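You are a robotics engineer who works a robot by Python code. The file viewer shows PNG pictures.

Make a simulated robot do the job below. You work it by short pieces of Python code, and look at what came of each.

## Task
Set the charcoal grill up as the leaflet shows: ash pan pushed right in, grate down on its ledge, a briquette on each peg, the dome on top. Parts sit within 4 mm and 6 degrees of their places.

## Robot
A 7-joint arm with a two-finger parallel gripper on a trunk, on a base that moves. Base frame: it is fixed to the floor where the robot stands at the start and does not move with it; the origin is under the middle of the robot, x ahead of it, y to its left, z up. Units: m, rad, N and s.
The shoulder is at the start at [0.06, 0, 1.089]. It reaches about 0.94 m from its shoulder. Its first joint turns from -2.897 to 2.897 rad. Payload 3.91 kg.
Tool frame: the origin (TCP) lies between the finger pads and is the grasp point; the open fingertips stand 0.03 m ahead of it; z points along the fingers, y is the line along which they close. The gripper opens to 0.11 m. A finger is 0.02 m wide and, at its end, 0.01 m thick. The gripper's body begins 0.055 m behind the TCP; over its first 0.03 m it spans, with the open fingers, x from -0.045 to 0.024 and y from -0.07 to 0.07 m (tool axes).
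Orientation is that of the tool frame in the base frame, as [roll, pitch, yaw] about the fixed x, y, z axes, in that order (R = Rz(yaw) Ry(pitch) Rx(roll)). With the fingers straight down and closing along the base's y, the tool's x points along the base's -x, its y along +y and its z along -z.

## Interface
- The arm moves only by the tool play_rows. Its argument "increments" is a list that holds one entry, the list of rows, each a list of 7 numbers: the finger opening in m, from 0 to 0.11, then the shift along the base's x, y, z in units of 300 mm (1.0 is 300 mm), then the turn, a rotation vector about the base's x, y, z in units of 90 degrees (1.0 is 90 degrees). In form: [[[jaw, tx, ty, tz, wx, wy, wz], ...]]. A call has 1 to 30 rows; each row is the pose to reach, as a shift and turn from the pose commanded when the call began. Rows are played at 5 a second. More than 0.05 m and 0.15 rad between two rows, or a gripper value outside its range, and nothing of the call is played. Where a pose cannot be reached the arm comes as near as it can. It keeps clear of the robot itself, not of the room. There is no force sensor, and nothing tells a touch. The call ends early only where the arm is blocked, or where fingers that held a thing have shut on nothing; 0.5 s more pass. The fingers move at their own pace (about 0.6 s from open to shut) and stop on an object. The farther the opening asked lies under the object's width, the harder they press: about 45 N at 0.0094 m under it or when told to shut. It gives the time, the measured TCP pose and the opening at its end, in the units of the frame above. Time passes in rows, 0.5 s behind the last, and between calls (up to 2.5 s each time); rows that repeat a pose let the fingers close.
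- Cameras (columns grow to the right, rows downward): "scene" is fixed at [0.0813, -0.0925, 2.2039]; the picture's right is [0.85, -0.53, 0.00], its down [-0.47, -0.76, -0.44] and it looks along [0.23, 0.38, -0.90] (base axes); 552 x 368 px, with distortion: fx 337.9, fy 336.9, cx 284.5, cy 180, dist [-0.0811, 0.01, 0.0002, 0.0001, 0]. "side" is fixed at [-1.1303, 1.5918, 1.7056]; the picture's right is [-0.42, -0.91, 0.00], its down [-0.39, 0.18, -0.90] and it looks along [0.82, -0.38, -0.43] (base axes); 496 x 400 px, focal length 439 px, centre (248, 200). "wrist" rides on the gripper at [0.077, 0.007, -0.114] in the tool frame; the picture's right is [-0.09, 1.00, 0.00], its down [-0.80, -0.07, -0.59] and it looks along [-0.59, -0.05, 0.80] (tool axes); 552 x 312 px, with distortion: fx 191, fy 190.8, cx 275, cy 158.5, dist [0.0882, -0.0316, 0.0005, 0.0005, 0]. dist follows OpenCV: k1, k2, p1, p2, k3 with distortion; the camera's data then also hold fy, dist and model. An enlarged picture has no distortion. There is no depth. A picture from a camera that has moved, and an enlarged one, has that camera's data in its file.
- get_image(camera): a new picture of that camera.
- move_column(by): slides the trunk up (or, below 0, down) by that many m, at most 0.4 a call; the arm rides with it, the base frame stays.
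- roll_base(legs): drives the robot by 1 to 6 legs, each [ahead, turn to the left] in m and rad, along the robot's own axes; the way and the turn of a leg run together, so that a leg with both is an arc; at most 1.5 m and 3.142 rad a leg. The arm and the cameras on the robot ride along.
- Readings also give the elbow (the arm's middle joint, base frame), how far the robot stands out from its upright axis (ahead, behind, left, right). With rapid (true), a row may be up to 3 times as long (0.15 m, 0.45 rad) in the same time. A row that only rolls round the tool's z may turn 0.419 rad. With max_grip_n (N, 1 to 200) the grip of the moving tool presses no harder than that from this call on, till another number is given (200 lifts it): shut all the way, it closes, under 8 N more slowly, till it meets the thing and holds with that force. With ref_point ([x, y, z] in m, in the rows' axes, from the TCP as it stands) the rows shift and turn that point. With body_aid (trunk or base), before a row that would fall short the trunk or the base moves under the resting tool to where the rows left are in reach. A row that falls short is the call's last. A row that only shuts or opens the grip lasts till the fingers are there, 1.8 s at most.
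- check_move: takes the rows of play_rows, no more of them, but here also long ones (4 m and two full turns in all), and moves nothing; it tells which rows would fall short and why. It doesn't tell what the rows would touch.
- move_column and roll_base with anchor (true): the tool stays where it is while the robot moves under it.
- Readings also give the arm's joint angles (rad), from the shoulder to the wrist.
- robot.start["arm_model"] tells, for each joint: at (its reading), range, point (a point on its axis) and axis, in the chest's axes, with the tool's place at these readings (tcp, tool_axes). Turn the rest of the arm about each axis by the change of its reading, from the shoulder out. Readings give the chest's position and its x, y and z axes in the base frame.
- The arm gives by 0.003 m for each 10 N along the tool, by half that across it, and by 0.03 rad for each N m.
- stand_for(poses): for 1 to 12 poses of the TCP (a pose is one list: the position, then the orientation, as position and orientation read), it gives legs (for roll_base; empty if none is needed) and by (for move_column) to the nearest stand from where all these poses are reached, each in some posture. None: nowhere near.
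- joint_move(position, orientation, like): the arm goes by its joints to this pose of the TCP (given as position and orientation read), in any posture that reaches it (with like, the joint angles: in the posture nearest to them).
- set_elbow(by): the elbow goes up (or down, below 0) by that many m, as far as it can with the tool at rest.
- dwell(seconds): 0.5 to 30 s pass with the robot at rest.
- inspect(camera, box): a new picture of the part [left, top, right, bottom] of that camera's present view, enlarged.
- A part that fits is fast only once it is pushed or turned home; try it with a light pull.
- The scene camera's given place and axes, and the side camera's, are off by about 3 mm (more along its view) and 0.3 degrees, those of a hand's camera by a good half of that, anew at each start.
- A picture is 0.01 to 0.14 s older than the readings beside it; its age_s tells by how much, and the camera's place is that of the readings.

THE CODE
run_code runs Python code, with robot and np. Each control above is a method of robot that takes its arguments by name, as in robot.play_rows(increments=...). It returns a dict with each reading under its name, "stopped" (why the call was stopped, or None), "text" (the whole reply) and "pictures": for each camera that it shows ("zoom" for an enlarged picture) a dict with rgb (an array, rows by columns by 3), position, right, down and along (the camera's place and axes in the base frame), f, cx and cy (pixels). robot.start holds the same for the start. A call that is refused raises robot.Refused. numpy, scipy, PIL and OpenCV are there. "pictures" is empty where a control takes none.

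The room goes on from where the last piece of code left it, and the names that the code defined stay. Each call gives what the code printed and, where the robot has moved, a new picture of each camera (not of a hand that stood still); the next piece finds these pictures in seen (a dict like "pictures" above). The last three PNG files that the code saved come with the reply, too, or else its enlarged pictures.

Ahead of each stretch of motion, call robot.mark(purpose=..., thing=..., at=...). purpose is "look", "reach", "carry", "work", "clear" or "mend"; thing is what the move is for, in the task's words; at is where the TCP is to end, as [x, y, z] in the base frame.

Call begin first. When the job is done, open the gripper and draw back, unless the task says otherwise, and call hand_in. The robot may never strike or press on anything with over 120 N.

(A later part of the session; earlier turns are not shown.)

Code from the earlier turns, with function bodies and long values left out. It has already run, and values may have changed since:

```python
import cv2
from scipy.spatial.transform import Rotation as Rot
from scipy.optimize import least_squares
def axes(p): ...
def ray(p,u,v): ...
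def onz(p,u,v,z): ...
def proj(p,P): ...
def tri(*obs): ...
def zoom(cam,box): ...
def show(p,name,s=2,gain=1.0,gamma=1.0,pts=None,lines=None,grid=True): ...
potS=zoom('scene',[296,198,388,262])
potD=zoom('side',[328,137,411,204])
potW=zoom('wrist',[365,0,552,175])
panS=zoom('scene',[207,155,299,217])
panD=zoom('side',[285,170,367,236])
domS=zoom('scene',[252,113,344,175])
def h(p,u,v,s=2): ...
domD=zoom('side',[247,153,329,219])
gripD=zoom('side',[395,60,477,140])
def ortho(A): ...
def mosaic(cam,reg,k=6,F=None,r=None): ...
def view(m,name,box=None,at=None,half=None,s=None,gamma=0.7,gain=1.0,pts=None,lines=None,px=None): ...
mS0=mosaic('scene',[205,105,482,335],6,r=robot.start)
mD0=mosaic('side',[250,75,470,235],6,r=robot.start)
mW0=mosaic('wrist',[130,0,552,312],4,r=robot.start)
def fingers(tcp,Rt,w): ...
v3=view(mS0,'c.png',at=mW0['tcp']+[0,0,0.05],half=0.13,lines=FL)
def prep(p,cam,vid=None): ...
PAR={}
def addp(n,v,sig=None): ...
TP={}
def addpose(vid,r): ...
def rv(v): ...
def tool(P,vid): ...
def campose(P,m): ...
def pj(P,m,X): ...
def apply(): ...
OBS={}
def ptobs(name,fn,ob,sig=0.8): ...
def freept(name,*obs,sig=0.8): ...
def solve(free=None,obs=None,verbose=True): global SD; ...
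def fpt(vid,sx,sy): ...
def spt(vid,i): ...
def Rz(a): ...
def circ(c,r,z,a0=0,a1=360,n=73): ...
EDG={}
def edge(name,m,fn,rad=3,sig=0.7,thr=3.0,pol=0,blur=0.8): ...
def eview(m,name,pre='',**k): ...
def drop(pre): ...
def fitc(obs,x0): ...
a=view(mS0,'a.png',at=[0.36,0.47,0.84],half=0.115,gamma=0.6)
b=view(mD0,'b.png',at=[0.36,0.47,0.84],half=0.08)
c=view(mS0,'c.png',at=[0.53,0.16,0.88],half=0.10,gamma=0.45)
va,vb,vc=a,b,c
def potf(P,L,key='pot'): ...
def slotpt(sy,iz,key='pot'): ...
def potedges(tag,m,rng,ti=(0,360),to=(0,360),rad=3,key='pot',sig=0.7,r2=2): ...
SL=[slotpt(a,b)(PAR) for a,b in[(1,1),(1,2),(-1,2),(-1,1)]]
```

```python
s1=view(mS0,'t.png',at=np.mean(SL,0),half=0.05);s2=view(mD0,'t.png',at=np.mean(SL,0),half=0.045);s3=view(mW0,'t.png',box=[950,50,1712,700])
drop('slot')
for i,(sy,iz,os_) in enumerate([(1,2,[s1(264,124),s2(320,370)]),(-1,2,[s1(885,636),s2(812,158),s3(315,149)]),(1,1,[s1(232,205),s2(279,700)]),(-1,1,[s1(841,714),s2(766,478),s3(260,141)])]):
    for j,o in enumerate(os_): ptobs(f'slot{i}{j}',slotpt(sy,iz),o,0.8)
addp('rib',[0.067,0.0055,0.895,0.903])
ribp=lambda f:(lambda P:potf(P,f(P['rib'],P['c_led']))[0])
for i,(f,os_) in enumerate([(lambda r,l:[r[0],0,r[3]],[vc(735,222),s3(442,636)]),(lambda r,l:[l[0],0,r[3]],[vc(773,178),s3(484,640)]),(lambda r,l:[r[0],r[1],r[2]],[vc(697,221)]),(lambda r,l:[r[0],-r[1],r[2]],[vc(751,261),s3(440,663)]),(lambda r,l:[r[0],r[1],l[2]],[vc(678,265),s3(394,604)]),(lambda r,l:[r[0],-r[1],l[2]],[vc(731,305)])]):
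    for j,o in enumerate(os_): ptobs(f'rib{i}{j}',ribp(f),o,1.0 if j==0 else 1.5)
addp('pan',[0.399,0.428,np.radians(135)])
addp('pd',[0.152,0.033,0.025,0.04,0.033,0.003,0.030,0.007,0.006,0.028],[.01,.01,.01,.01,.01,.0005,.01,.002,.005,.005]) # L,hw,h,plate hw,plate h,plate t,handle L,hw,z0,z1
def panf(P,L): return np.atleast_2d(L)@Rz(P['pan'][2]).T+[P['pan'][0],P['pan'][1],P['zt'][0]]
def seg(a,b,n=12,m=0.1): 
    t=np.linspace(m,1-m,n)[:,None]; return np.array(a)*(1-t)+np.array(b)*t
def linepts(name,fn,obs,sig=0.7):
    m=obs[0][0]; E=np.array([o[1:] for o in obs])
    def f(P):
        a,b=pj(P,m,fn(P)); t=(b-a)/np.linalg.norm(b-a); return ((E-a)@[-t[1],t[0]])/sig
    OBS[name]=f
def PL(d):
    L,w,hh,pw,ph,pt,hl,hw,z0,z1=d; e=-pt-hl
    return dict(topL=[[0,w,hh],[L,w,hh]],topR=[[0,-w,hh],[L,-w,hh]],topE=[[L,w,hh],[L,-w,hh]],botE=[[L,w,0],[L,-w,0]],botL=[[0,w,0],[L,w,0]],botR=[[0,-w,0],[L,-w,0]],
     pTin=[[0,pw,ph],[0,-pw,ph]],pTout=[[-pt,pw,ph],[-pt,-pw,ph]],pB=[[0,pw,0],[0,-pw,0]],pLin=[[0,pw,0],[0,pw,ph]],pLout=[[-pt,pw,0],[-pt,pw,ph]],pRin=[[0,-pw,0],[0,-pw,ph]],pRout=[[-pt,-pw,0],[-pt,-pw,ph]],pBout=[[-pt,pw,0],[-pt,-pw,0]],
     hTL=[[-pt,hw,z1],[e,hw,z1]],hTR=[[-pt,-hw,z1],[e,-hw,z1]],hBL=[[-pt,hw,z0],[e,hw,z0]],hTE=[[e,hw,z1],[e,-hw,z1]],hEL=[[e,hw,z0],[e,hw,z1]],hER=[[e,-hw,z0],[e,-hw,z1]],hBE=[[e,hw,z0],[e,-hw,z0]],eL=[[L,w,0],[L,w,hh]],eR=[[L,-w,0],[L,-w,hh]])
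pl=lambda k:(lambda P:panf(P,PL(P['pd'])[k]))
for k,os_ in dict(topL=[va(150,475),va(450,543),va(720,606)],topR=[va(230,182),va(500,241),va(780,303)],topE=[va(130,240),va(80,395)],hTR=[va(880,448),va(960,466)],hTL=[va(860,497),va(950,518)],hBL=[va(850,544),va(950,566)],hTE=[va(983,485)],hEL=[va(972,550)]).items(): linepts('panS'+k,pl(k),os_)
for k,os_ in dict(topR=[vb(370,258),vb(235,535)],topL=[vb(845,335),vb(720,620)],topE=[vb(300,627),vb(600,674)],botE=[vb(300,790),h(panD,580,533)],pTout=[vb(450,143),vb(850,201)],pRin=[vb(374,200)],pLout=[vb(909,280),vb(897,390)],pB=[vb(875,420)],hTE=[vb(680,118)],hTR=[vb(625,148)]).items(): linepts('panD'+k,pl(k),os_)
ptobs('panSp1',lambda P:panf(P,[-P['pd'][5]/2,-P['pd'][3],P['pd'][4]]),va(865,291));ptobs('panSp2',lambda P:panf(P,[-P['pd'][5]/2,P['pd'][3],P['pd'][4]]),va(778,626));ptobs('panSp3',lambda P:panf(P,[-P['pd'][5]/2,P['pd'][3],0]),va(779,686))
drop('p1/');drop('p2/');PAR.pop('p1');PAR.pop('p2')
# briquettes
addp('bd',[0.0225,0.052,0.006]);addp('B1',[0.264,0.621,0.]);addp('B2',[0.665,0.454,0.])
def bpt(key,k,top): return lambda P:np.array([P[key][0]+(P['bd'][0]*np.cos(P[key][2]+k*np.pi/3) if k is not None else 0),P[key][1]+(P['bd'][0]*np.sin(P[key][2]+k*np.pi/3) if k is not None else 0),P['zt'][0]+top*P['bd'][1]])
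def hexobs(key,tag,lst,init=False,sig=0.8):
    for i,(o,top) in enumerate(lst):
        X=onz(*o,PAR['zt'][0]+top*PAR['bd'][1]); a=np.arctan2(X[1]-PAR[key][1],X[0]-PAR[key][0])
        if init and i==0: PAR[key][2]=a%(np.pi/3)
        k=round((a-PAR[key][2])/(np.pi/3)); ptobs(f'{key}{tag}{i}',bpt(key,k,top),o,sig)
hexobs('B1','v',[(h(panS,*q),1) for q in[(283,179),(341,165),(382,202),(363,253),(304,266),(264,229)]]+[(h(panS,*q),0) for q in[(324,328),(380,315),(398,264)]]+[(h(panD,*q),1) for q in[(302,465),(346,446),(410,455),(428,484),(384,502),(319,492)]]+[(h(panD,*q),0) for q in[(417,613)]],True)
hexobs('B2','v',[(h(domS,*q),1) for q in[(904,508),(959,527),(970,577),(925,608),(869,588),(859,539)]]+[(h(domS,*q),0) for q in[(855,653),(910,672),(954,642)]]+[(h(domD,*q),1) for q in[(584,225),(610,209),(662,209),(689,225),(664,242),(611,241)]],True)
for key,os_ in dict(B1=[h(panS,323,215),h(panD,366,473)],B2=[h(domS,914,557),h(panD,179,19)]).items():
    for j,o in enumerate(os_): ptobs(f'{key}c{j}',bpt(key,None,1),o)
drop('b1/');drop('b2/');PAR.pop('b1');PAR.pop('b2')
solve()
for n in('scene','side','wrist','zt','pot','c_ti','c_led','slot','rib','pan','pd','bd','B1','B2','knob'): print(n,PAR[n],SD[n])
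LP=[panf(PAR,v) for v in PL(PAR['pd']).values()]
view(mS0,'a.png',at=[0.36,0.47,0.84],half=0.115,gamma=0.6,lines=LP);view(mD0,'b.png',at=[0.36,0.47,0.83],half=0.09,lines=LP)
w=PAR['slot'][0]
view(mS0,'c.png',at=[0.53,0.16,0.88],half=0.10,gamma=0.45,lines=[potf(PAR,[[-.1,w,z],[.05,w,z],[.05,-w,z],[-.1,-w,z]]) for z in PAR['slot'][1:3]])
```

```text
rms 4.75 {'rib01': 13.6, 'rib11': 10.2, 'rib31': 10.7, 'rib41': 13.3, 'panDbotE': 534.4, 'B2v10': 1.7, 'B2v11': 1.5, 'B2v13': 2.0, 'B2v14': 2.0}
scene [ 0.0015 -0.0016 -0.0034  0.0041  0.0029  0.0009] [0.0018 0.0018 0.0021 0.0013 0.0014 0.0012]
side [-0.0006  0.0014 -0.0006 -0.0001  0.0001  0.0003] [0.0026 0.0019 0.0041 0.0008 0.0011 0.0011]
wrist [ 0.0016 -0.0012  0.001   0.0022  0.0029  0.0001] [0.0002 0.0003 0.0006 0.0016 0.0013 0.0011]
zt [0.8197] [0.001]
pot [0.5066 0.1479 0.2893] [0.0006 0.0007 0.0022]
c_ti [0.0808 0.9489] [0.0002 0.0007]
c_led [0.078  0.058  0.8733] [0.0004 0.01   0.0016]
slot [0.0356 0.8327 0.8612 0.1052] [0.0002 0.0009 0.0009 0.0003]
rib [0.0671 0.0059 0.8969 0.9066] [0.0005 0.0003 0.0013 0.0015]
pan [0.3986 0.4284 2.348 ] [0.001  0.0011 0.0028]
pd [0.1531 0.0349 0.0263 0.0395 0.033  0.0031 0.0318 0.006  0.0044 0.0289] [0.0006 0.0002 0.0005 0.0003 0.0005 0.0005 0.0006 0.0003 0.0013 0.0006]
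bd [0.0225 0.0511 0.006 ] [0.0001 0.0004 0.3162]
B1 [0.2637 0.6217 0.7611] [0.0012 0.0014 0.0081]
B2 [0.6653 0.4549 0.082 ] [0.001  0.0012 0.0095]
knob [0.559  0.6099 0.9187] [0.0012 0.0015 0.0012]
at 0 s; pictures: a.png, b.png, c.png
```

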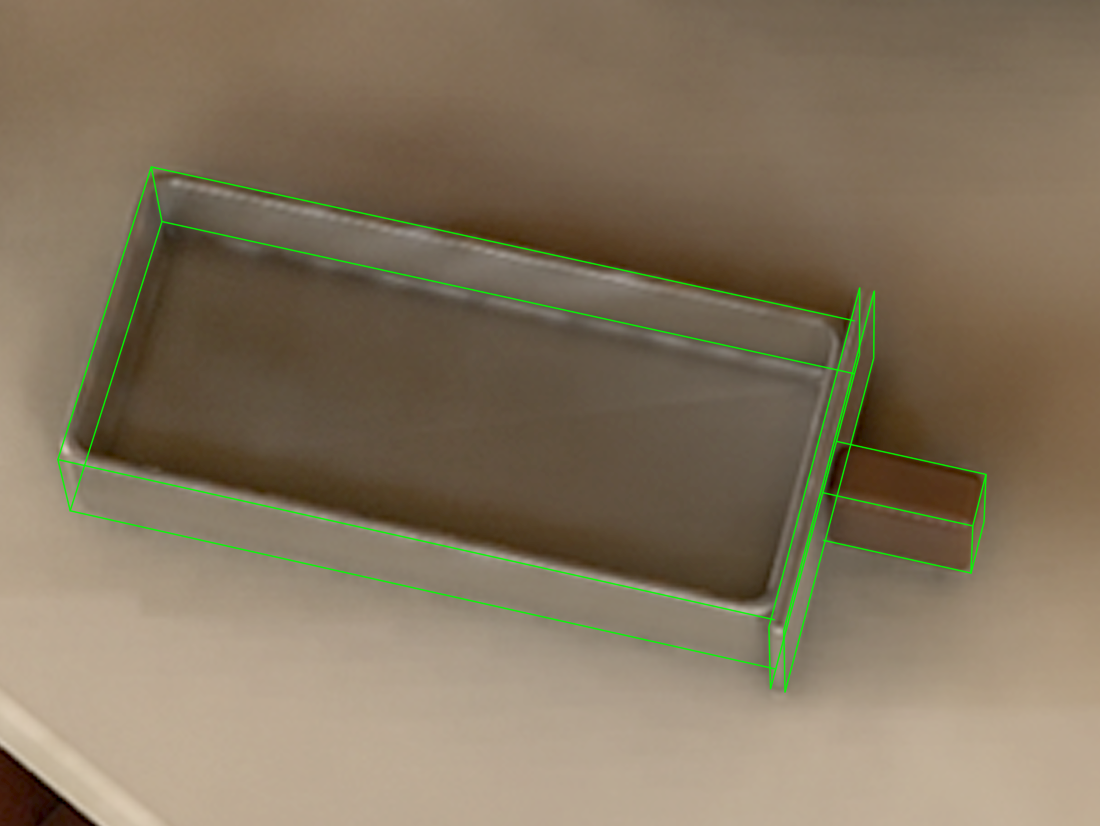

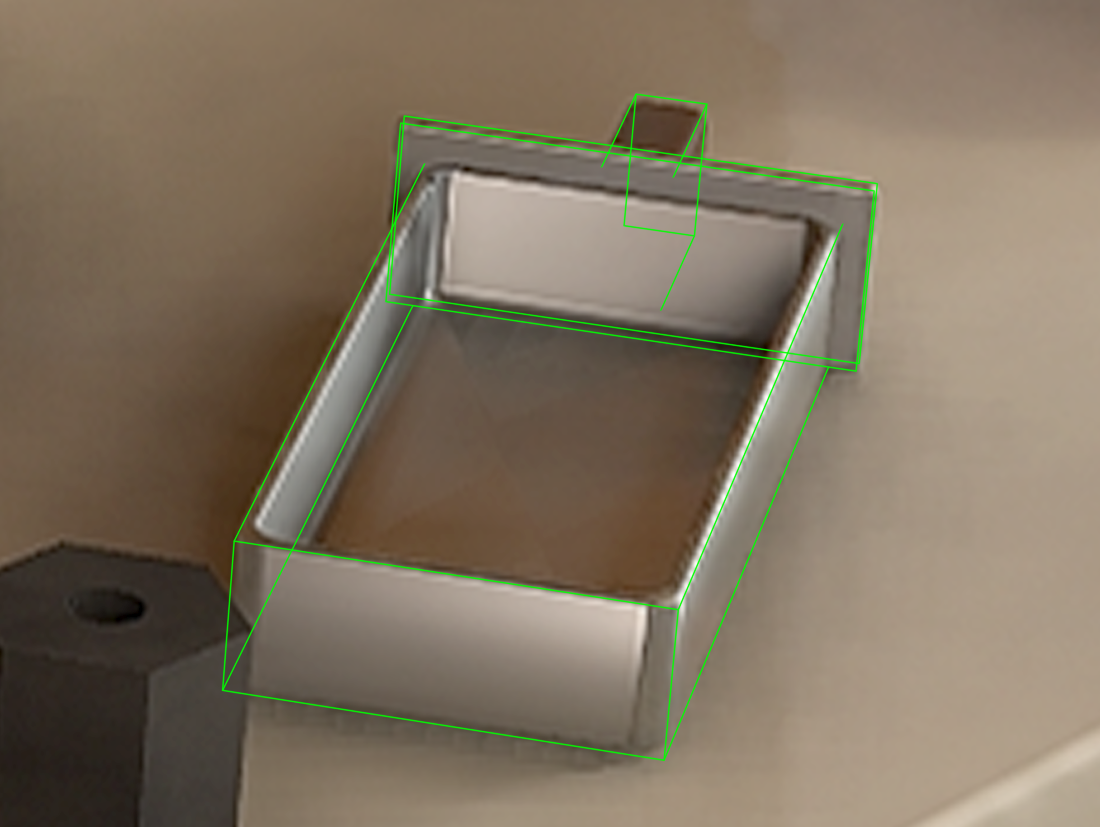

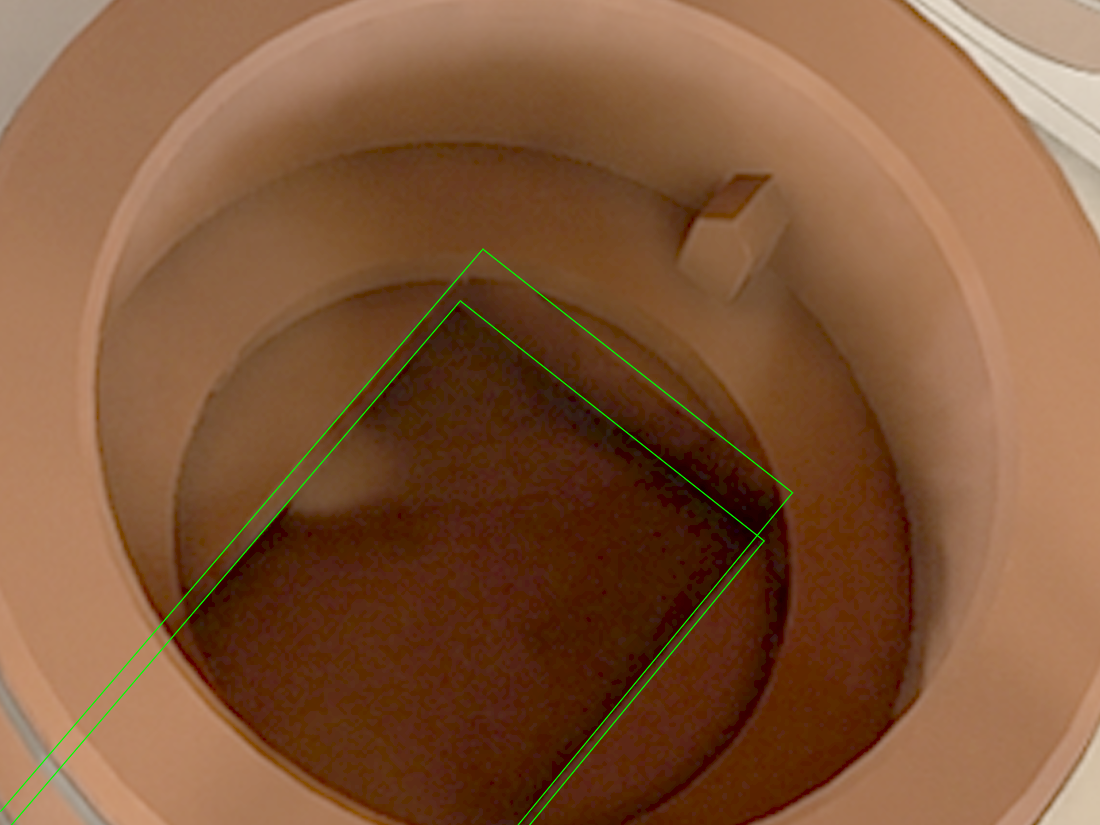

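```python
for n in('rib01','rib11','rib31','rib41','panDbotE'): drop(n)
solve()
def ribL(P,sg=1):
    r=P['rib'];l=P['c_led']
    L=[[[x,r[1],l[2]],[x,r[1],r[2]],[x,0,r[3]],[x,-r[1],r[2]],[x,-r[1],l[2]],[x,r[1],l[2]]] for x in(r[0],l[0])]+[[[r[0],y,z],[l[0],y,z]] for y,z in[(0,r[3]),(-r[1],r[2]),(-r[1],l[2]),(r[1],r[2]),(r[1],l[2])]]
    return [potf(P,np.array(a)*[sg,sg,1]) for a in L]
vr=view(mW0,'a.png',at=potf(PAR,[0.07,0,0.89])[0],half=0.04,gain=2.5,gamma=0.9,lines=ribL(PAR))
def Rtool(head,lean=0.):
    # fingers down, leaning forward along heading; camera on the rear side
    return Rz(head)@rv([0,-lean,0])@np.diag([-1.,1,-1])
def pose(p,R): return [float(x) for x in list(p)+list(Rot.from_matrix(R).as_euler('xyz'))]
py=PAR['pot'][2]; lean=np.radians(30)
gp=np.array([-0.029,0,0.033])
P_pick=pose(panf(PAR,gp)[0],Rtool(PAR['pan'][2],lean))
P_pre=pose(potf(PAR,gp+[-0.105-0.153-0.015,0,0.834])[0],Rtool(py,lean))
P_in=pose(potf(PAR,gp+[-0.105,0,0.834])[0],Rtool(py,lean))
P_gr=pose([0.594,-0.095,0.89],Rtool(np.radians(-17)))
P_pot=pose([0.507,0.148,0.94],Rtool(py));P_potu=pose([0.507,0.148,1.08],Rtool(py))
P_b1=pose([0.264,0.622,0.875],Rtool(np.radians(103)));P_b2=pose([0.665,0.455,0.875],Rtool(np.radians(65)));P_d=pose([0.559,0.61,0.92],Rtool(np.radians(45)));P_du=pose([0.559,0.61,1.0],Rtool(np.radians(45)))
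print(P_pick,P_pre,P_in)
for n,ps in dict(all=[P_pick,P_pre,P_in,P_gr,P_pot,P_potu,P_b1,P_b2,P_d,P_du],pan=[P_pick,P_pre,P_in],rest=[P_gr,P_pot,P_potu,P_b1,P_b2,P_d,P_du]).items():
    print(n,robot.stand_for(poses=ps)['text'])
```

```text
rms 0.35 {'B2v10': 1.7, 'B2v11': 1.5, 'B2v13': 2.0, 'B2v14': 2.0}
[0.4189996881698423, 0.40767460653490717, 0.8524392693530297, 3.141592653589793, 0.5235987755982987, -0.7934286331701288] [0.21707435419900667, 0.06173824584358026, 0.867, 3.1415926535897927, 0.5235987755982987, -2.8523517657073723] [0.3780957466240008, 0.10965600018908414, 0.867, 3.1415926535897927, 0.5235987755982987, -2.8523517657073723]
all legs: [[0.0, 0.927], [0.375, 0.0], [0.0, -0.927]]
by: -0.3
pan legs: [[0.0, -0.983], [-0.2704, 0.0], [0.0, 0.983]]
by: 0.0
rest legs: [[0.0, 0.785], [0.2121, 0.0], [0.0, -0.785]]
by: 0.0
at 0 s; pictures: scene, wrist, side, a.png
```

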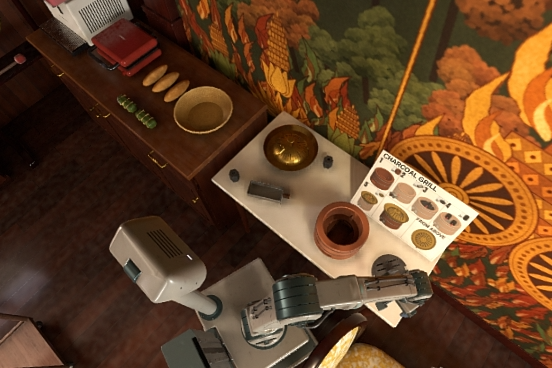

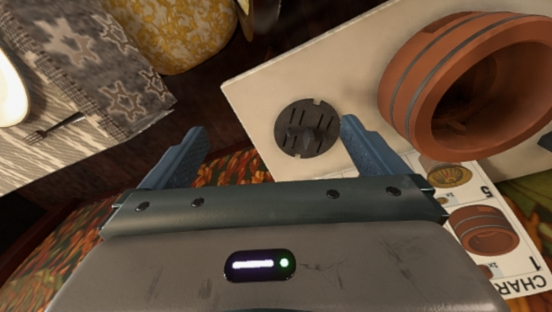

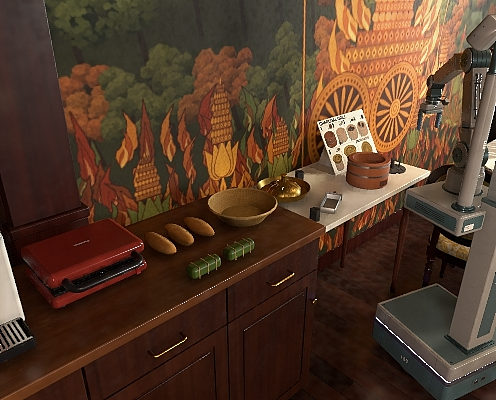

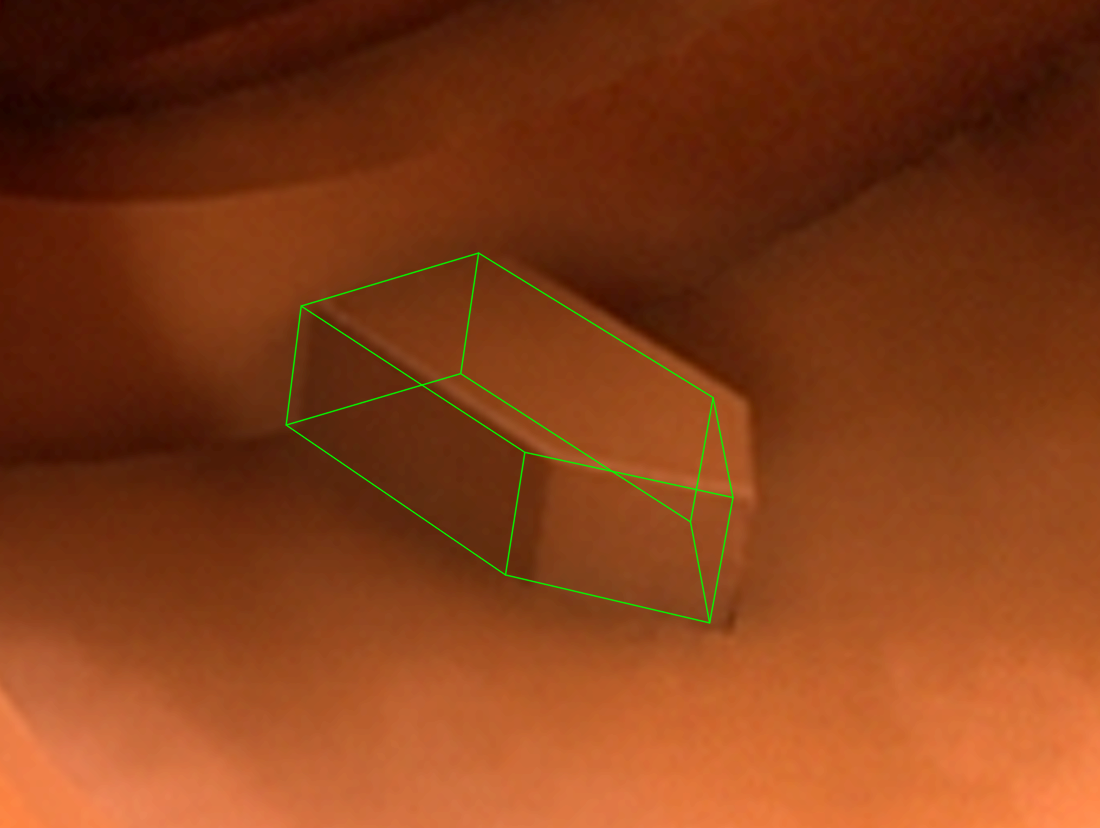

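```python
for i,(f,o) in enumerate([(lambda r,l:[r[0],0,r[3]],vr(755,492)),(lambda r,l:[l[0],0,r[3]],vr(733,625)),(lambda r,l:[r[0],r[1],r[2]],vr(748,400)),(lambda r,l:[r[0],-r[1],r[2]],vr(550,455)),(lambda r,l:[r[0],-r[1],l[2]],vr(312,298)),(lambda r,l:[r[0],r[1],l[2]],vr(505,252))]):
    ptobs(f'ribw{i}',ribp(f),o,1.3)
solve()
for n in('scene','side','wrist','zt','pot','c_ti','c_led','slot','rib'): print(n,PAR[n],SD[n])
fs=prep(zoom('scene',[0,130,357,368]),'scene'); fd=prep(zoom('side',[200,160,496,400]),'side')
box=lambda x0,x1,y0,y1,z:np.array([[x0,y0,z],[x1,y0,z],[x1,y1,z],[x0,y1,z],[x0,y0,z]])
Ls=[box(-.5,-.25,-.26,.26,0),box(-.5,-.25,-.26,.26,0.3),box(-.25,.2,-.26,.26,0.3)]
view(fs,'a.png',lines=Ls,gamma=0.5);view(fd,'b.png',lines=Ls,gamma=0.5)
fs2=prep(zoom('scene',[250,250,430,368]),'scene');vch=view(fs2,'c.png',gamma=0.5)
```

```text
rms 0.35 {'B2v10': 1.7, 'B2v11': 1.5, 'B2v13': 2.0, 'B2v14': 2.0}
scene [ 0.0015 -0.0018 -0.0035  0.0039  0.0029  0.0008] [0.0018 0.0018 0.0021 0.0013 0.0014 0.0012]
side [-0.0005  0.0014 -0.0006 -0.0001  0.0001  0.0004] [0.0026 0.0019 0.0041 0.0008 0.0011 0.0011]
wrist [ 0.0016 -0.0012  0.0009  0.0021  0.0028  0.0001] [0.0002 0.0003 0.0006 0.0016 0.0013 0.0011]
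zt [0.8194] [0.001]
pot [0.5066 0.1479 0.2894] [0.0006 0.0007 0.0022]
c_ti [0.0808 0.9489] [0.0002 0.0007]
c_led [0.0777 0.058  0.8741] [0.0003 0.01   0.001 ]
slot [0.0356 0.8326 0.8612 0.1052] [0.0002 0.0009 0.0009 0.0003]
rib [0.0664 0.0062 0.8982 0.9082] [0.0004 0.0002 0.001  0.001 ]
at 0 s; pictures: a.png, b.png, c.png
```

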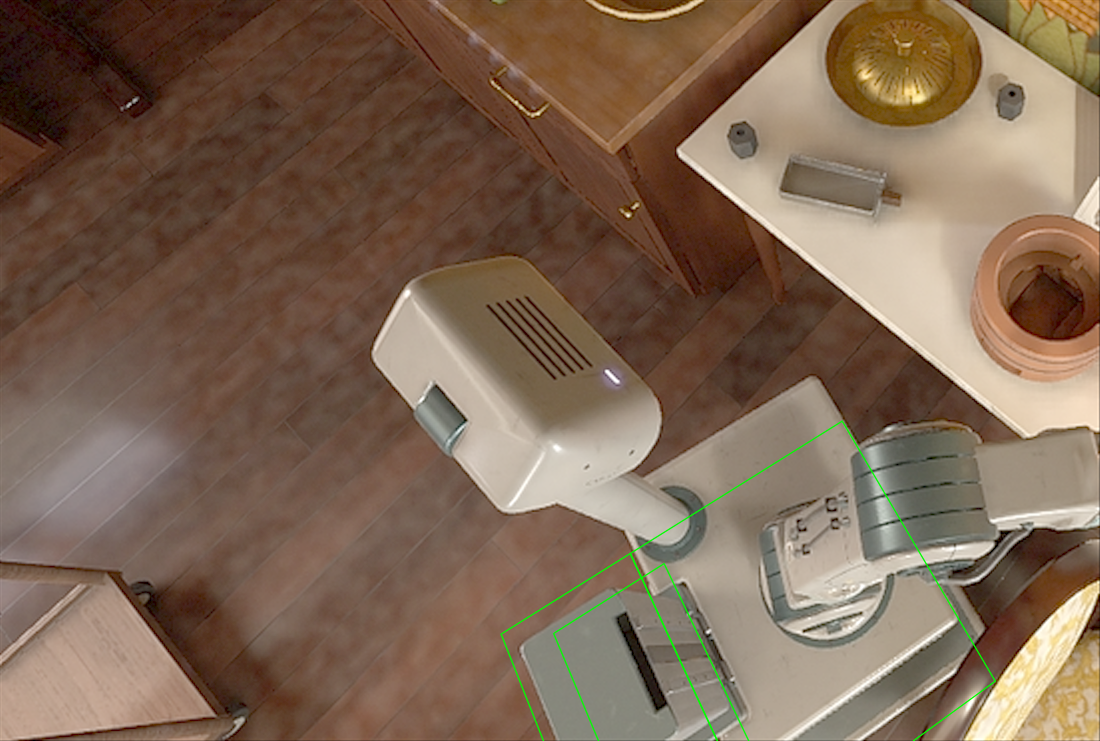

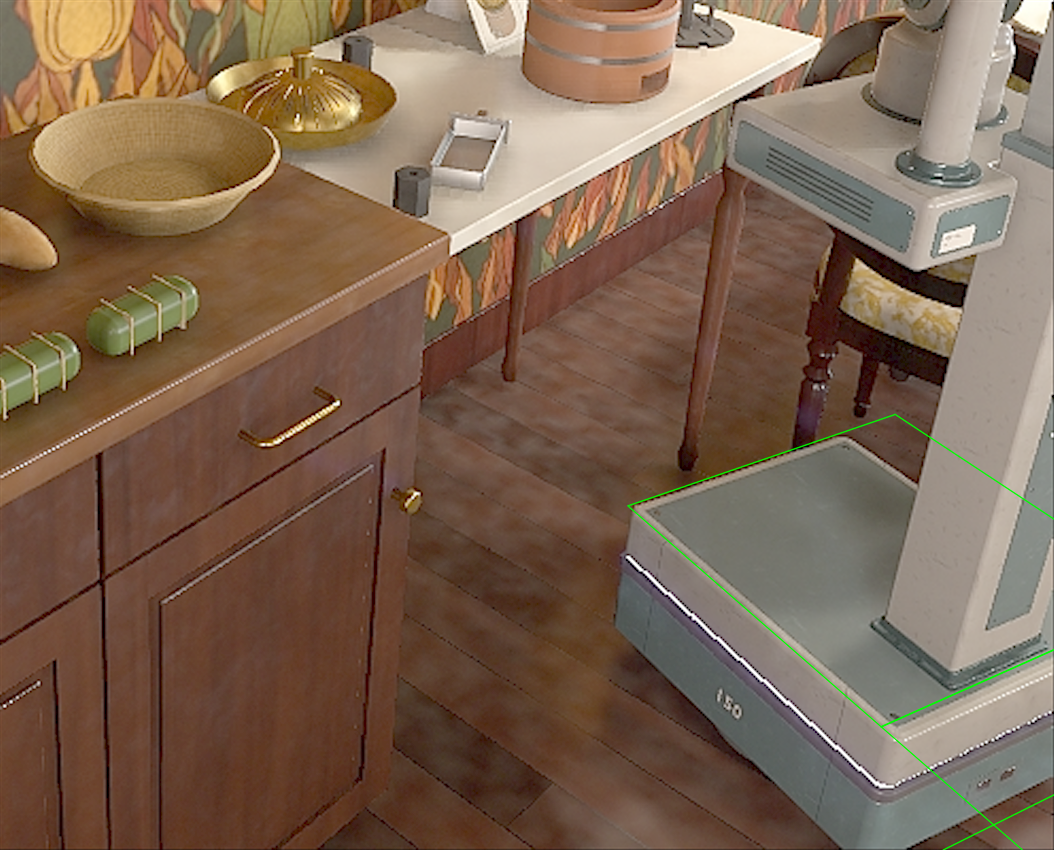

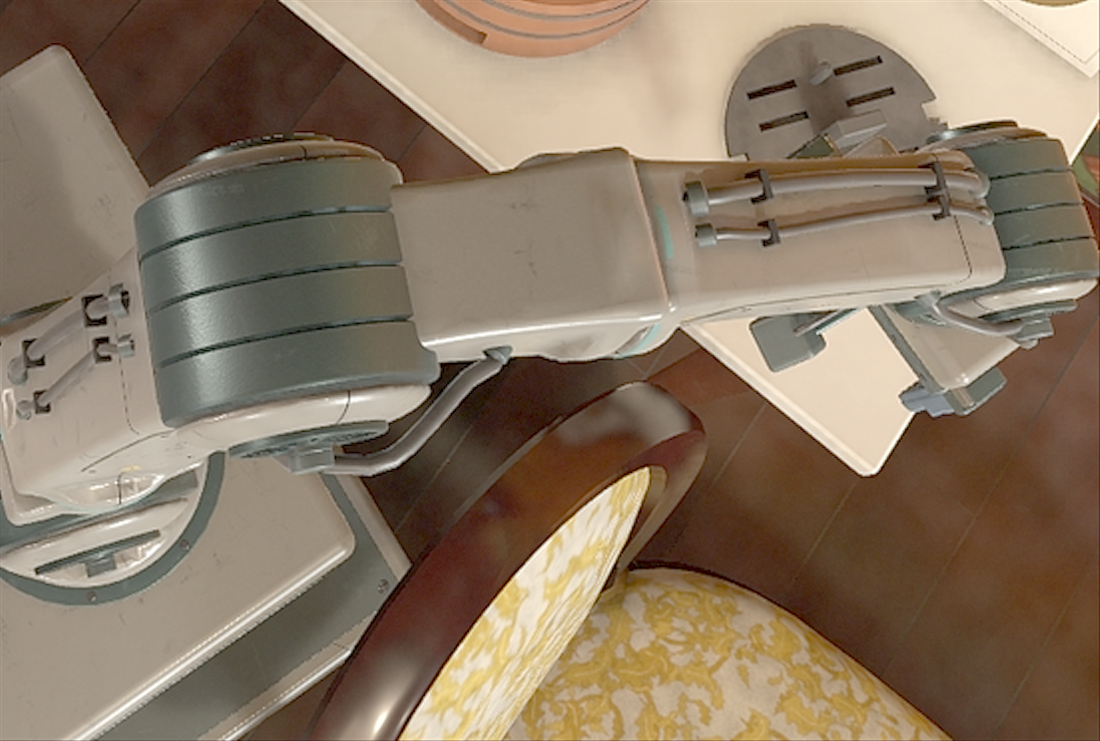

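```python
t0,R0=tool(PAR,'t0')
for nm,ld in zip('abc',(30,35,40)):
    ln=np.radians(ld); Rl=Rtool(0,ln); g=np.array([-0.006-0.03*np.sin(ln)-0.01*np.cos(ln),0,0.004+0.03*np.cos(ln)+0.01*np.sin(ln)])
    f=lambda L:(np.array(L)-g)@Rl@R0.T+t0
    Ls=[f(v) for v in PL(PAR['pd']).values()]+fingers(t0,R0,0.012)+[f([[.175,.0356,0],[.175,.0356,.028],[.175,-.0356,.028],[.175,-.0356,0]])]
    view(mW0,nm+'.png',box=[300,350,1200,950],lines=Ls,s=0.8)
    print(ld,g,'cam',g+Rl@[0.077,0.007,-0.114])
AM=robot.start['arm_model']
def fk(q):
    T=np.eye(4);pts=[]
    for i in range(7):
        p=np.array(AM['point'][i]);a=np.array(AM['axis'][i]);a=a/np.linalg.norm(a)
        pts.append(T[:3,:3]@p+T[:3,3])
        R=rv(a*(q[i]-AM['at'][i]));M=np.eye(4);M[:3,:3]=R;M[:3,3]=p-R@p;T=T@M
    return T[:3,:3]@AM['tcp']+T[:3,3],T[:3,:3]@np.array(AM['tool_axes']).T,pts
def ik(p,R,q0,base=(0,0,0),zc=1.0891):
    B=Rz(base[2]);pc=B.T@(np.array(p)-[base[0],base[1],zc]);Rc=B.T@R
    rg=np.array(AM['range'])
    def res(q):
        a,b,_=fk(q);return np.r_[a-pc,0.3*Rot.from_matrix(b@Rc.T).as_rotvec(),0.002*q[2],1e-4*(q-q0)]
    s=least_squares(res,np.clip(q0,rg[:,0]+1e-3,rg[:,1]-1e-3),bounds=(rg[:,0],rg[:,1]));return s.x,np.linalg.norm(s.fun[:6])
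q0=np.array(AM['at'])
for ld in(30,35):
    ln=np.radians(ld);g=np.array([-0.006-0.03*np.sin(ln)-0.01*np.cos(ln),0,0.004+0.03*np.cos(ln)+0.01*np.sin(ln)])
    print(ik(panf(PAR,g)[0],Rtool(PAR['pan'][2],ln),q0))
    for d in(0.25,0.3):
        print(d,ik(potf(PAR,g+[-.28,0,.834])[0],Rtool(py,ln),q0,(-d,0,0)),ik(potf(PAR,g+[-.105,0,.834])[0],Rtool(py,ln),q0,(-d,0,0)))
```

```text
30 [-0.0297  0.      0.035 ] cam [-0.1533  0.007   0.0952]
35 [-0.0314  0.      0.0343] cam [-0.1599  0.007   0.0835]
40 [-0.0329  0.      0.0334] cam [-0.1652  0.007   0.0712]
(array([-0.6553,  0.8854,  0.0056,  1.6606,  0.7433,  0.8155, -2.2696]), np.float64(1.4534144468464262e-07))
0.25 (array([-0.0976,  0.558 ,  0.0029,  2.4914, -0.223 , -0.433 ,  0.0378]), np.float64(1.1527359753786551e-07)) (array([-0.1479,  0.7463,  0.0272,  1.9315, -0.675 , -0.0716,  0.5592]), np.float64(1.1230571677519483e-06))
0.3 (array([-0.0823,  0.599 ,  0.0043,  2.34  , -0.3137, -0.3268,  0.12  ]), np.float64(1.2051349294938664e-07)) (array([-0.1407,  0.8221,  0.0172,  1.747 ,  0.822 ,  0.0784, -0.9456]), np.float64(8.907685611585521e-07))
(array([-0.625 ,  0.91  ,  0.0054,  1.6466,  0.8211,  0.8791, -2.3525]), np.float64(1.464067399046926e-07))
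0.25 (array([-0.0871,  0.5843,  0.0024,  2.5353, -0.2051, -0.589 ,  0.0057]), np.float64(1.2833822024049377e-07)) (array([-0.1591,  0.7466,  0.0074,  1.9868, -0.3296, -0.2098,  0.2175]), np.float64(1.934242159928841e-07))
0.3 (array([-0.0733,  0.6158,  0.0031,  2.3863, -0.2661, -0.4748,  0.0609]), np.float64(1.1250403287553121e-07)) (array([-0.1355,  0.817 ,  0.0178,  1.8075, -0.6754, -0.113 ,  0.5485]), np.float64(7.087154305474921e-07))
at 0 s; pictures: a.png, b.png, c.png
```

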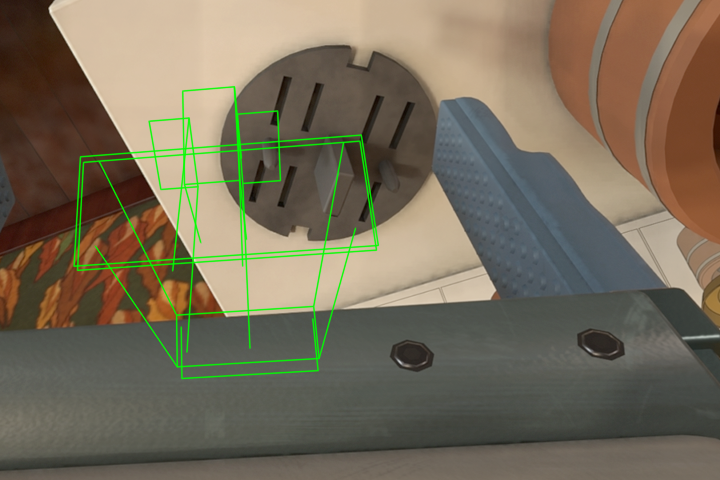

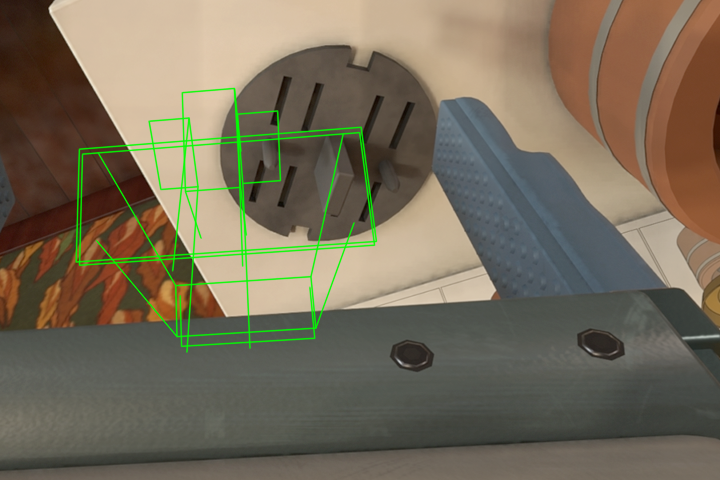

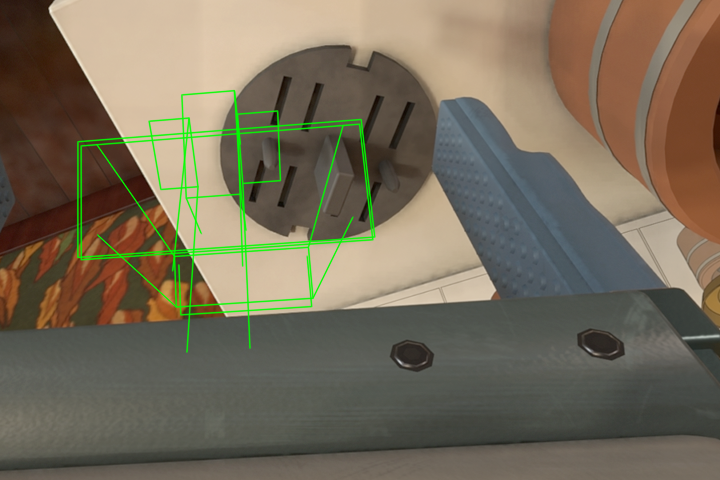

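```python
cb,e=tri(v3(312,578),h(gripD,592,420)); print('cam box in tool',R0.T@(cb-t0),e)
for o in [v3(232,548),v3(278,648),v3(395,597)]: print(R0.T@(onz(*o,cb[2])-t0))
from scipy.interpolate import PchipInterpolator
from scipy.ndimage import gaussian_filter1d
CMD=dict(p=np.array([0.4497,-0.1593,1.1075]),R=Rtool(0),j=0.11)
def Rof(r): return Rot.from_euler('xyz',r['orientation']).as_matrix()
def plan(wps,vmax=0.042,wmax=0.13,blend=0.03,acc=0.35,vend=None):
    """wps: list of (p,R,jaw[,vmax of that leg]); corners blended; returns absolute rows"""
    ps=[CMD['p']];Rs=[CMD['R']];js=[CMD['j']];vs=[]
    for w in wps:
        ps.append(np.array(w[0],float));Rs.append(Rs[-1] if w[1] is None else w[1]);js.append(js[-1] if w[2] is None else w[2]);vs.append(w[3] if len(w)>3 else vmax)
    D=[];ds=0.0002
    for i in range(len(ps)-1):
        r=Rot.from_matrix(Rs[i+1]@Rs[i].T).as_rotvec()
        n=max(2,int(max(np.linalg.norm(ps[i+1]-ps[i]),np.linalg.norm(r)*0.2)/ds))
        t=np.arange(n+1)[(0 if i==0 else 1):]/n
        q=(Rot.from_rotvec(t[:,None]*r)*Rot.from_matrix(Rs[i])).as_quat()
        D.append(np.c_[ps[i]+t[:,None]*(ps[i+1]-ps[i]),q,js[i]+t*(js[i+1]-js[i]),np.full(len(t),vs[i])])
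    D=np.vstack(D)
    for i in range(1,len(D)):
        if D[i,3:7]@D[i-1,3:7]<0: D[i,3:7]*=-1
    if blend and len(wps)>1:
        k=min(int(blend/ds),len(D)-2); X=D[:,:7]; Xp=np.vstack([2*X[0]-X[k:0:-1],X,2*X[-1]-X[-2:-k-2:-1]]); ker=np.hanning(2*k+1);ker/=ker.sum()
        D[:,:7]=np.array([np.convolve(Xp[:,c],ker,'valid') for c in range(7)]).T
    Q=Rot.from_quat(D[:,3:7]); dp=np.linalg.norm(np.diff(D[:,:3],axis=0),axis=1); dr=(Q[1:]*Q[:-1].inv()).magnitude()
    du=np.maximum(np.maximum(dp/0.042,dr/0.13),1e-9); lim=du/np.maximum(np.maximum(dp/D[1:,8],dr/wmax),1e-9)
    v=np.r_[0,np.minimum(lim[:-1],lim[1:]),0]
    for i in range(1,len(v)): v[i]=min(v[i],np.sqrt(v[i-1]**2+2*acc*du[i-1]))
    for i in range(len(v)-2,-1,-1): v[i]=min(v[i],np.sqrt(v[i+1]**2+2*acc*du[i]))
    T=np.r_[0,np.cumsum(2*du/(v[1:]+v[:-1]))]; N=max(1,int(np.ceil(T[-1]))); tt=np.arange(1,N+1)/N*T[-1]
    O=np.array([np.interp(tt,T,D[:,c]) for c in range(8)]).T
    return [(o[:3],Rot.from_quat(o[3:7]).as_matrix(),o[7]) for o in O]
def torows(A):
    return [[float(np.clip(j,0,0.11))]+[float(x) for x in (p-CMD['p'])/0.3]+[float(x) for x in Rot.from_matrix(R@CMD['R'].T).as_rotvec()/(np.pi/2)] for p,R,j in A]
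def check(A):
    r=robot.check_move(increments=[torows(A)]); print(len(A),'rows:',r['text']); return r
LOG=[]
def report(r):
    global LAST; LAST=r; LOG.append((dict(CMD),{k:v for k,v in r.items() if k!='pictures'}))
    print('t',r['clock'],'stopped',r['stopped'],'pos',np.array(r['position']),'err mm',(np.array(r['position'])-CMD['p'])*1000,'rot err mrad',Rot.from_matrix(Rof(r)@CMD['R'].T).as_rotvec()*1000,'w',r['gripper_width'],'q',r['joint angles'],'chest',r['chest position'])
def play(A,**k):
    r=robot.play_rows(increments=[torows(A)],**k)
    if r['stopped'] is None: CMD.update(p=A[-1][0].copy(),R=A[-1][1].copy(),j=A[-1][2])
    else: print(r['text']); CMD.update(p=np.array(r['position']),R=Rof(r))
    report(r); return r
def hold(A,j,n=1):
    p,R=(A[-1][0],A[-1][1]) if A else (CMD['p'],CMD['R']); return A+[(p,R,j)]*n
LEAN=np.radians(30); GP=np.array([-0.0297,0,0.035])
pk=panf(PAR,GP)[0]; Rk=Rtool(PAR['pan'][2],LEAN)
A=plan([([0.43,0.25,1.07],Rtool(np.radians(110),np.radians(24)),0.06),(pk+[0,0,0.065],Rk,0.045)],blend=0.12)
check(A)
cbt=R0.T@(cb-t0)
for p,R,j in A[-8:]+[(pk,Rk,0)]:
    c=p+R@cbt; print(p,c,np.linalg.norm(c[:2]-PAR['pot'][:2])-0.106)
```

```text
cam box in tool [ 0.0854  0.0073 -0.1248] [0.0007, 0.0007]
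[ 0.0969  0.0208 -0.1247]
[ 0.1013 -0.0003 -0.1248]
[ 0.0732 -0.0057 -0.1248]
23 rows: every row is in reach
[0.4305 0.2352 1.0634] [0.4587 0.1104 1.1443] -0.045191392689876514
[0.4286 0.2688 1.0461] [0.4716 0.1463 1.1238] -0.0710169796642687
[0.4266 0.3011 1.0205] [0.482  0.1818 1.0953] -0.06408436872185581
[0.4246 0.3312 0.9922] [0.4905 0.2157 1.0644] -0.03630499840368538
[0.4226 0.361  0.9636] [0.4985 0.2501 1.0332] -0.0034838089542318512
[0.4209 0.3867 0.9391] [0.505  0.2803 1.0063] 0.026418797200191704
[0.4198 0.4021 0.9243] [0.5087 0.2987 0.9902] 0.044872455331415276
[0.4195 0.4072 0.9194] [0.51   0.3049 0.9848] 0.05108888532219795
[0.4195 0.4072 0.8544] [0.51   0.3049 0.9198] 0.05108888532219798
at 0 s; pictures: scene, wrist, side
```

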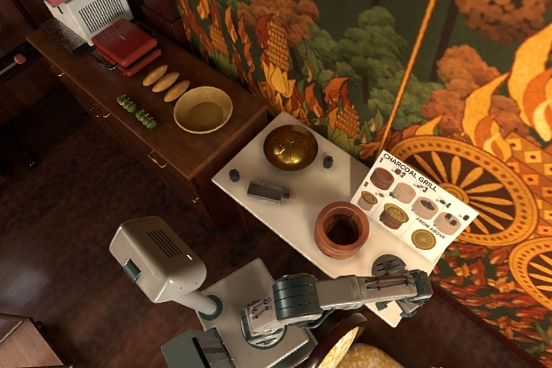

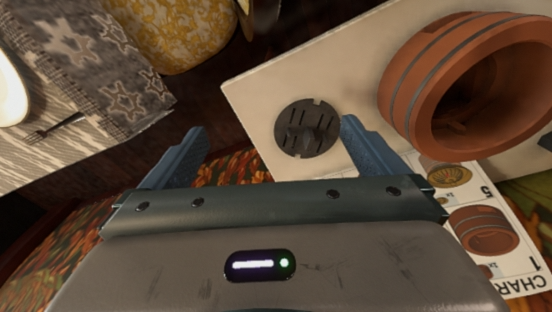

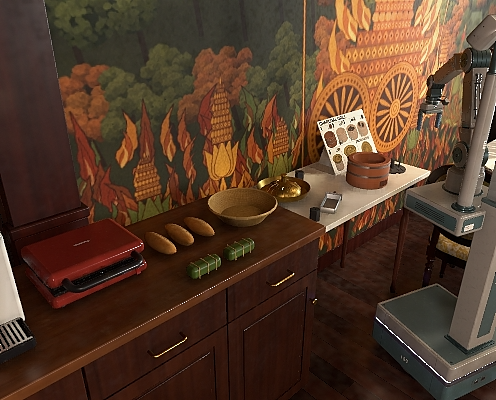

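```python
robot.mark(purpose='reach',thing='ash pan',at=[float(x) for x in pk])
r=play(A); addpose('t1',r)
mW1=prep(mosaic('wrist',[90,40,500,195],4,r=r),'wrist','t1')
mS1=prep(mosaic('scene',[225,130,420,300],6,r=r),'scene')
mD1=prep(mosaic('side',[290,110,372,225],6,r=r),'side')
FL=fingers(*tool(PAR,'t1'),r['gripper_width']+0.0015)
LP=[panf(PAR,v) for v in PL(PAR['pd']).values()]
def hexL(P,key): return [[bpt(key,k,t)(P) for k in range(7)] for t in(0,1)]
w1=view(mW1,'a.png',lines=LP+FL+hexL(PAR,'B1'));s1=view(mS1,'b.png',lines=FL);d1=view(mD1,'c.png',lines=FL)
```

```text
t 5.1 stopped None pos [0.4202 0.4072 0.9193] err mm [ 0.6985  0.003  -0.1287] rot err mrad [ 1.0413 -3.3408 -3.4436] w 0.0458 q [-0.312, 0.822, 0.496, 1.676, 0.234, 0.777, -1.847] chest [-0.0002, 0.0006, 1.0891]
at 5 s; pictures: scene, wrist, side, a.png, b.png, c.png
```

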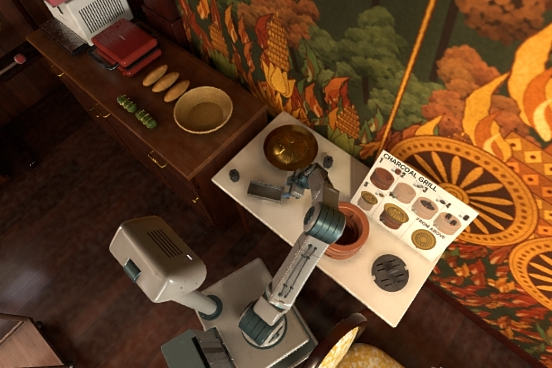

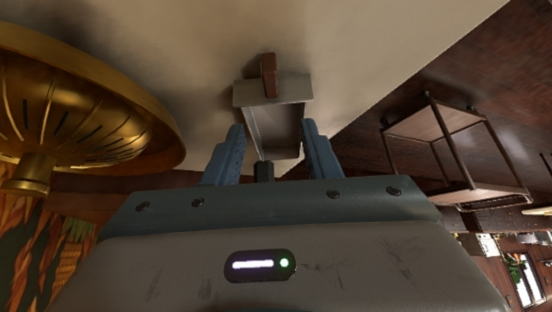

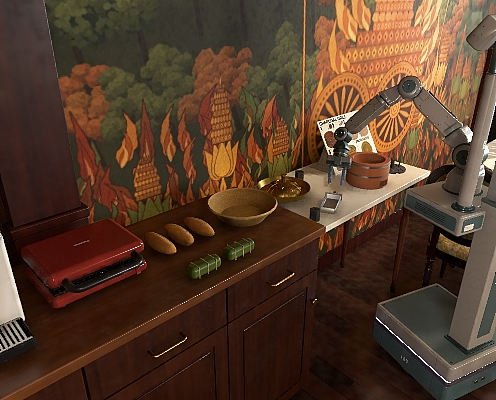

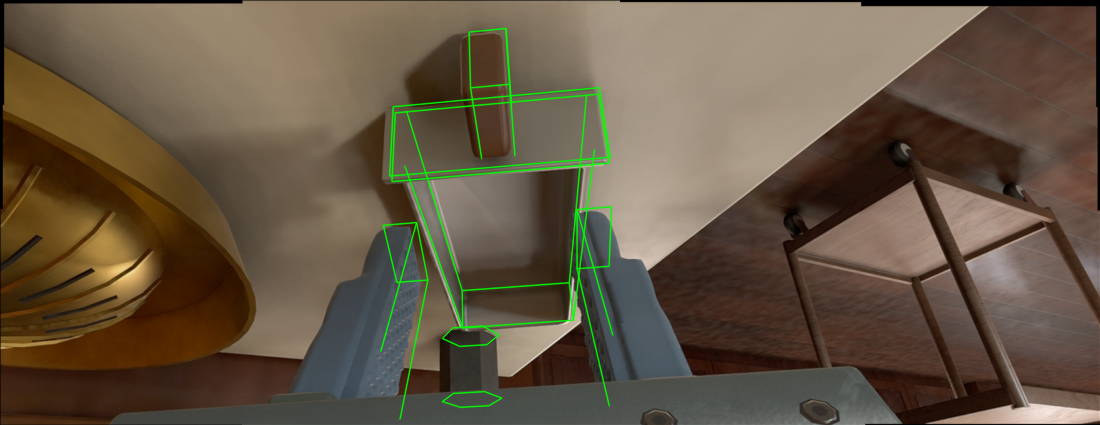

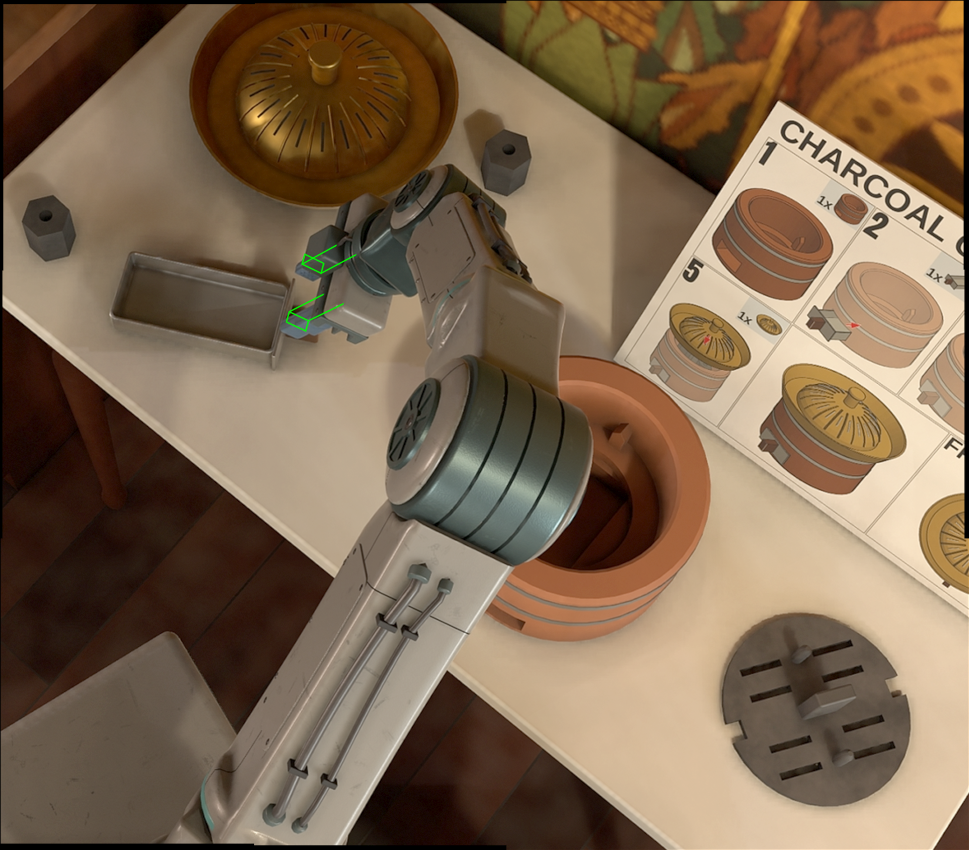

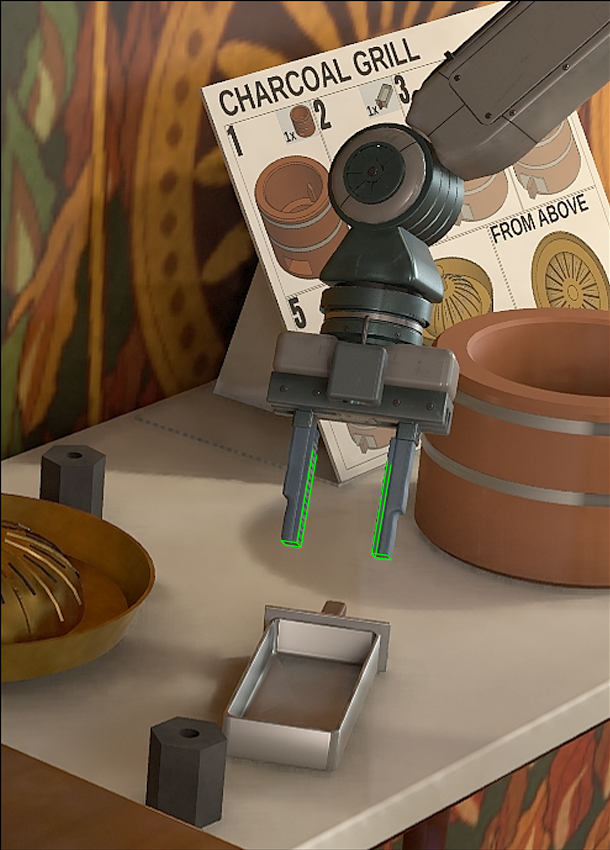

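```python
t1,R1=tool(PAR,'t1')
w1=view(mW1,'a.png',box=[540,20,1040,600],lines=FL,gamma=0.6,s=1.7);s1=view(mS1,'b.png',at=t1+[0,0,0.0],half=0.075,lines=FL,gamma=0.55);d1=view(mD1,'c.png',at=t1+[0,0,0.02],half=0.085,lines=FL)
for k,m in(('t0',mW0),('t1',mW1)):
    print(TP[k][1].T@(m['pos0']-TP[k][0]),Rot.from_matrix(TP[k][1].T@m['A0'].T).as_rotvec())
    p,R,_=fk(TP[k][3]['joint angles']); print(p+[0,0,1.0891]-TP[k][0],Rot.from_matrix(R@TP[k][1].T).as_rotvec())
```

```text
[ 0.0765  0.0071 -0.1146] [-0.4794 -0.5294  1.5959]
[ 0.0001 -0.0007  0.0003] [-0.0031  0.0002 -0.0017]
[ 0.0771  0.0064 -0.1145] [-0.4838 -0.5234  1.5963]
[-0.0011 -0.0004  0.0003] [-0.0008  0.0011  0.0037]
at 5 s; pictures: a.png, b.png, c.png
```

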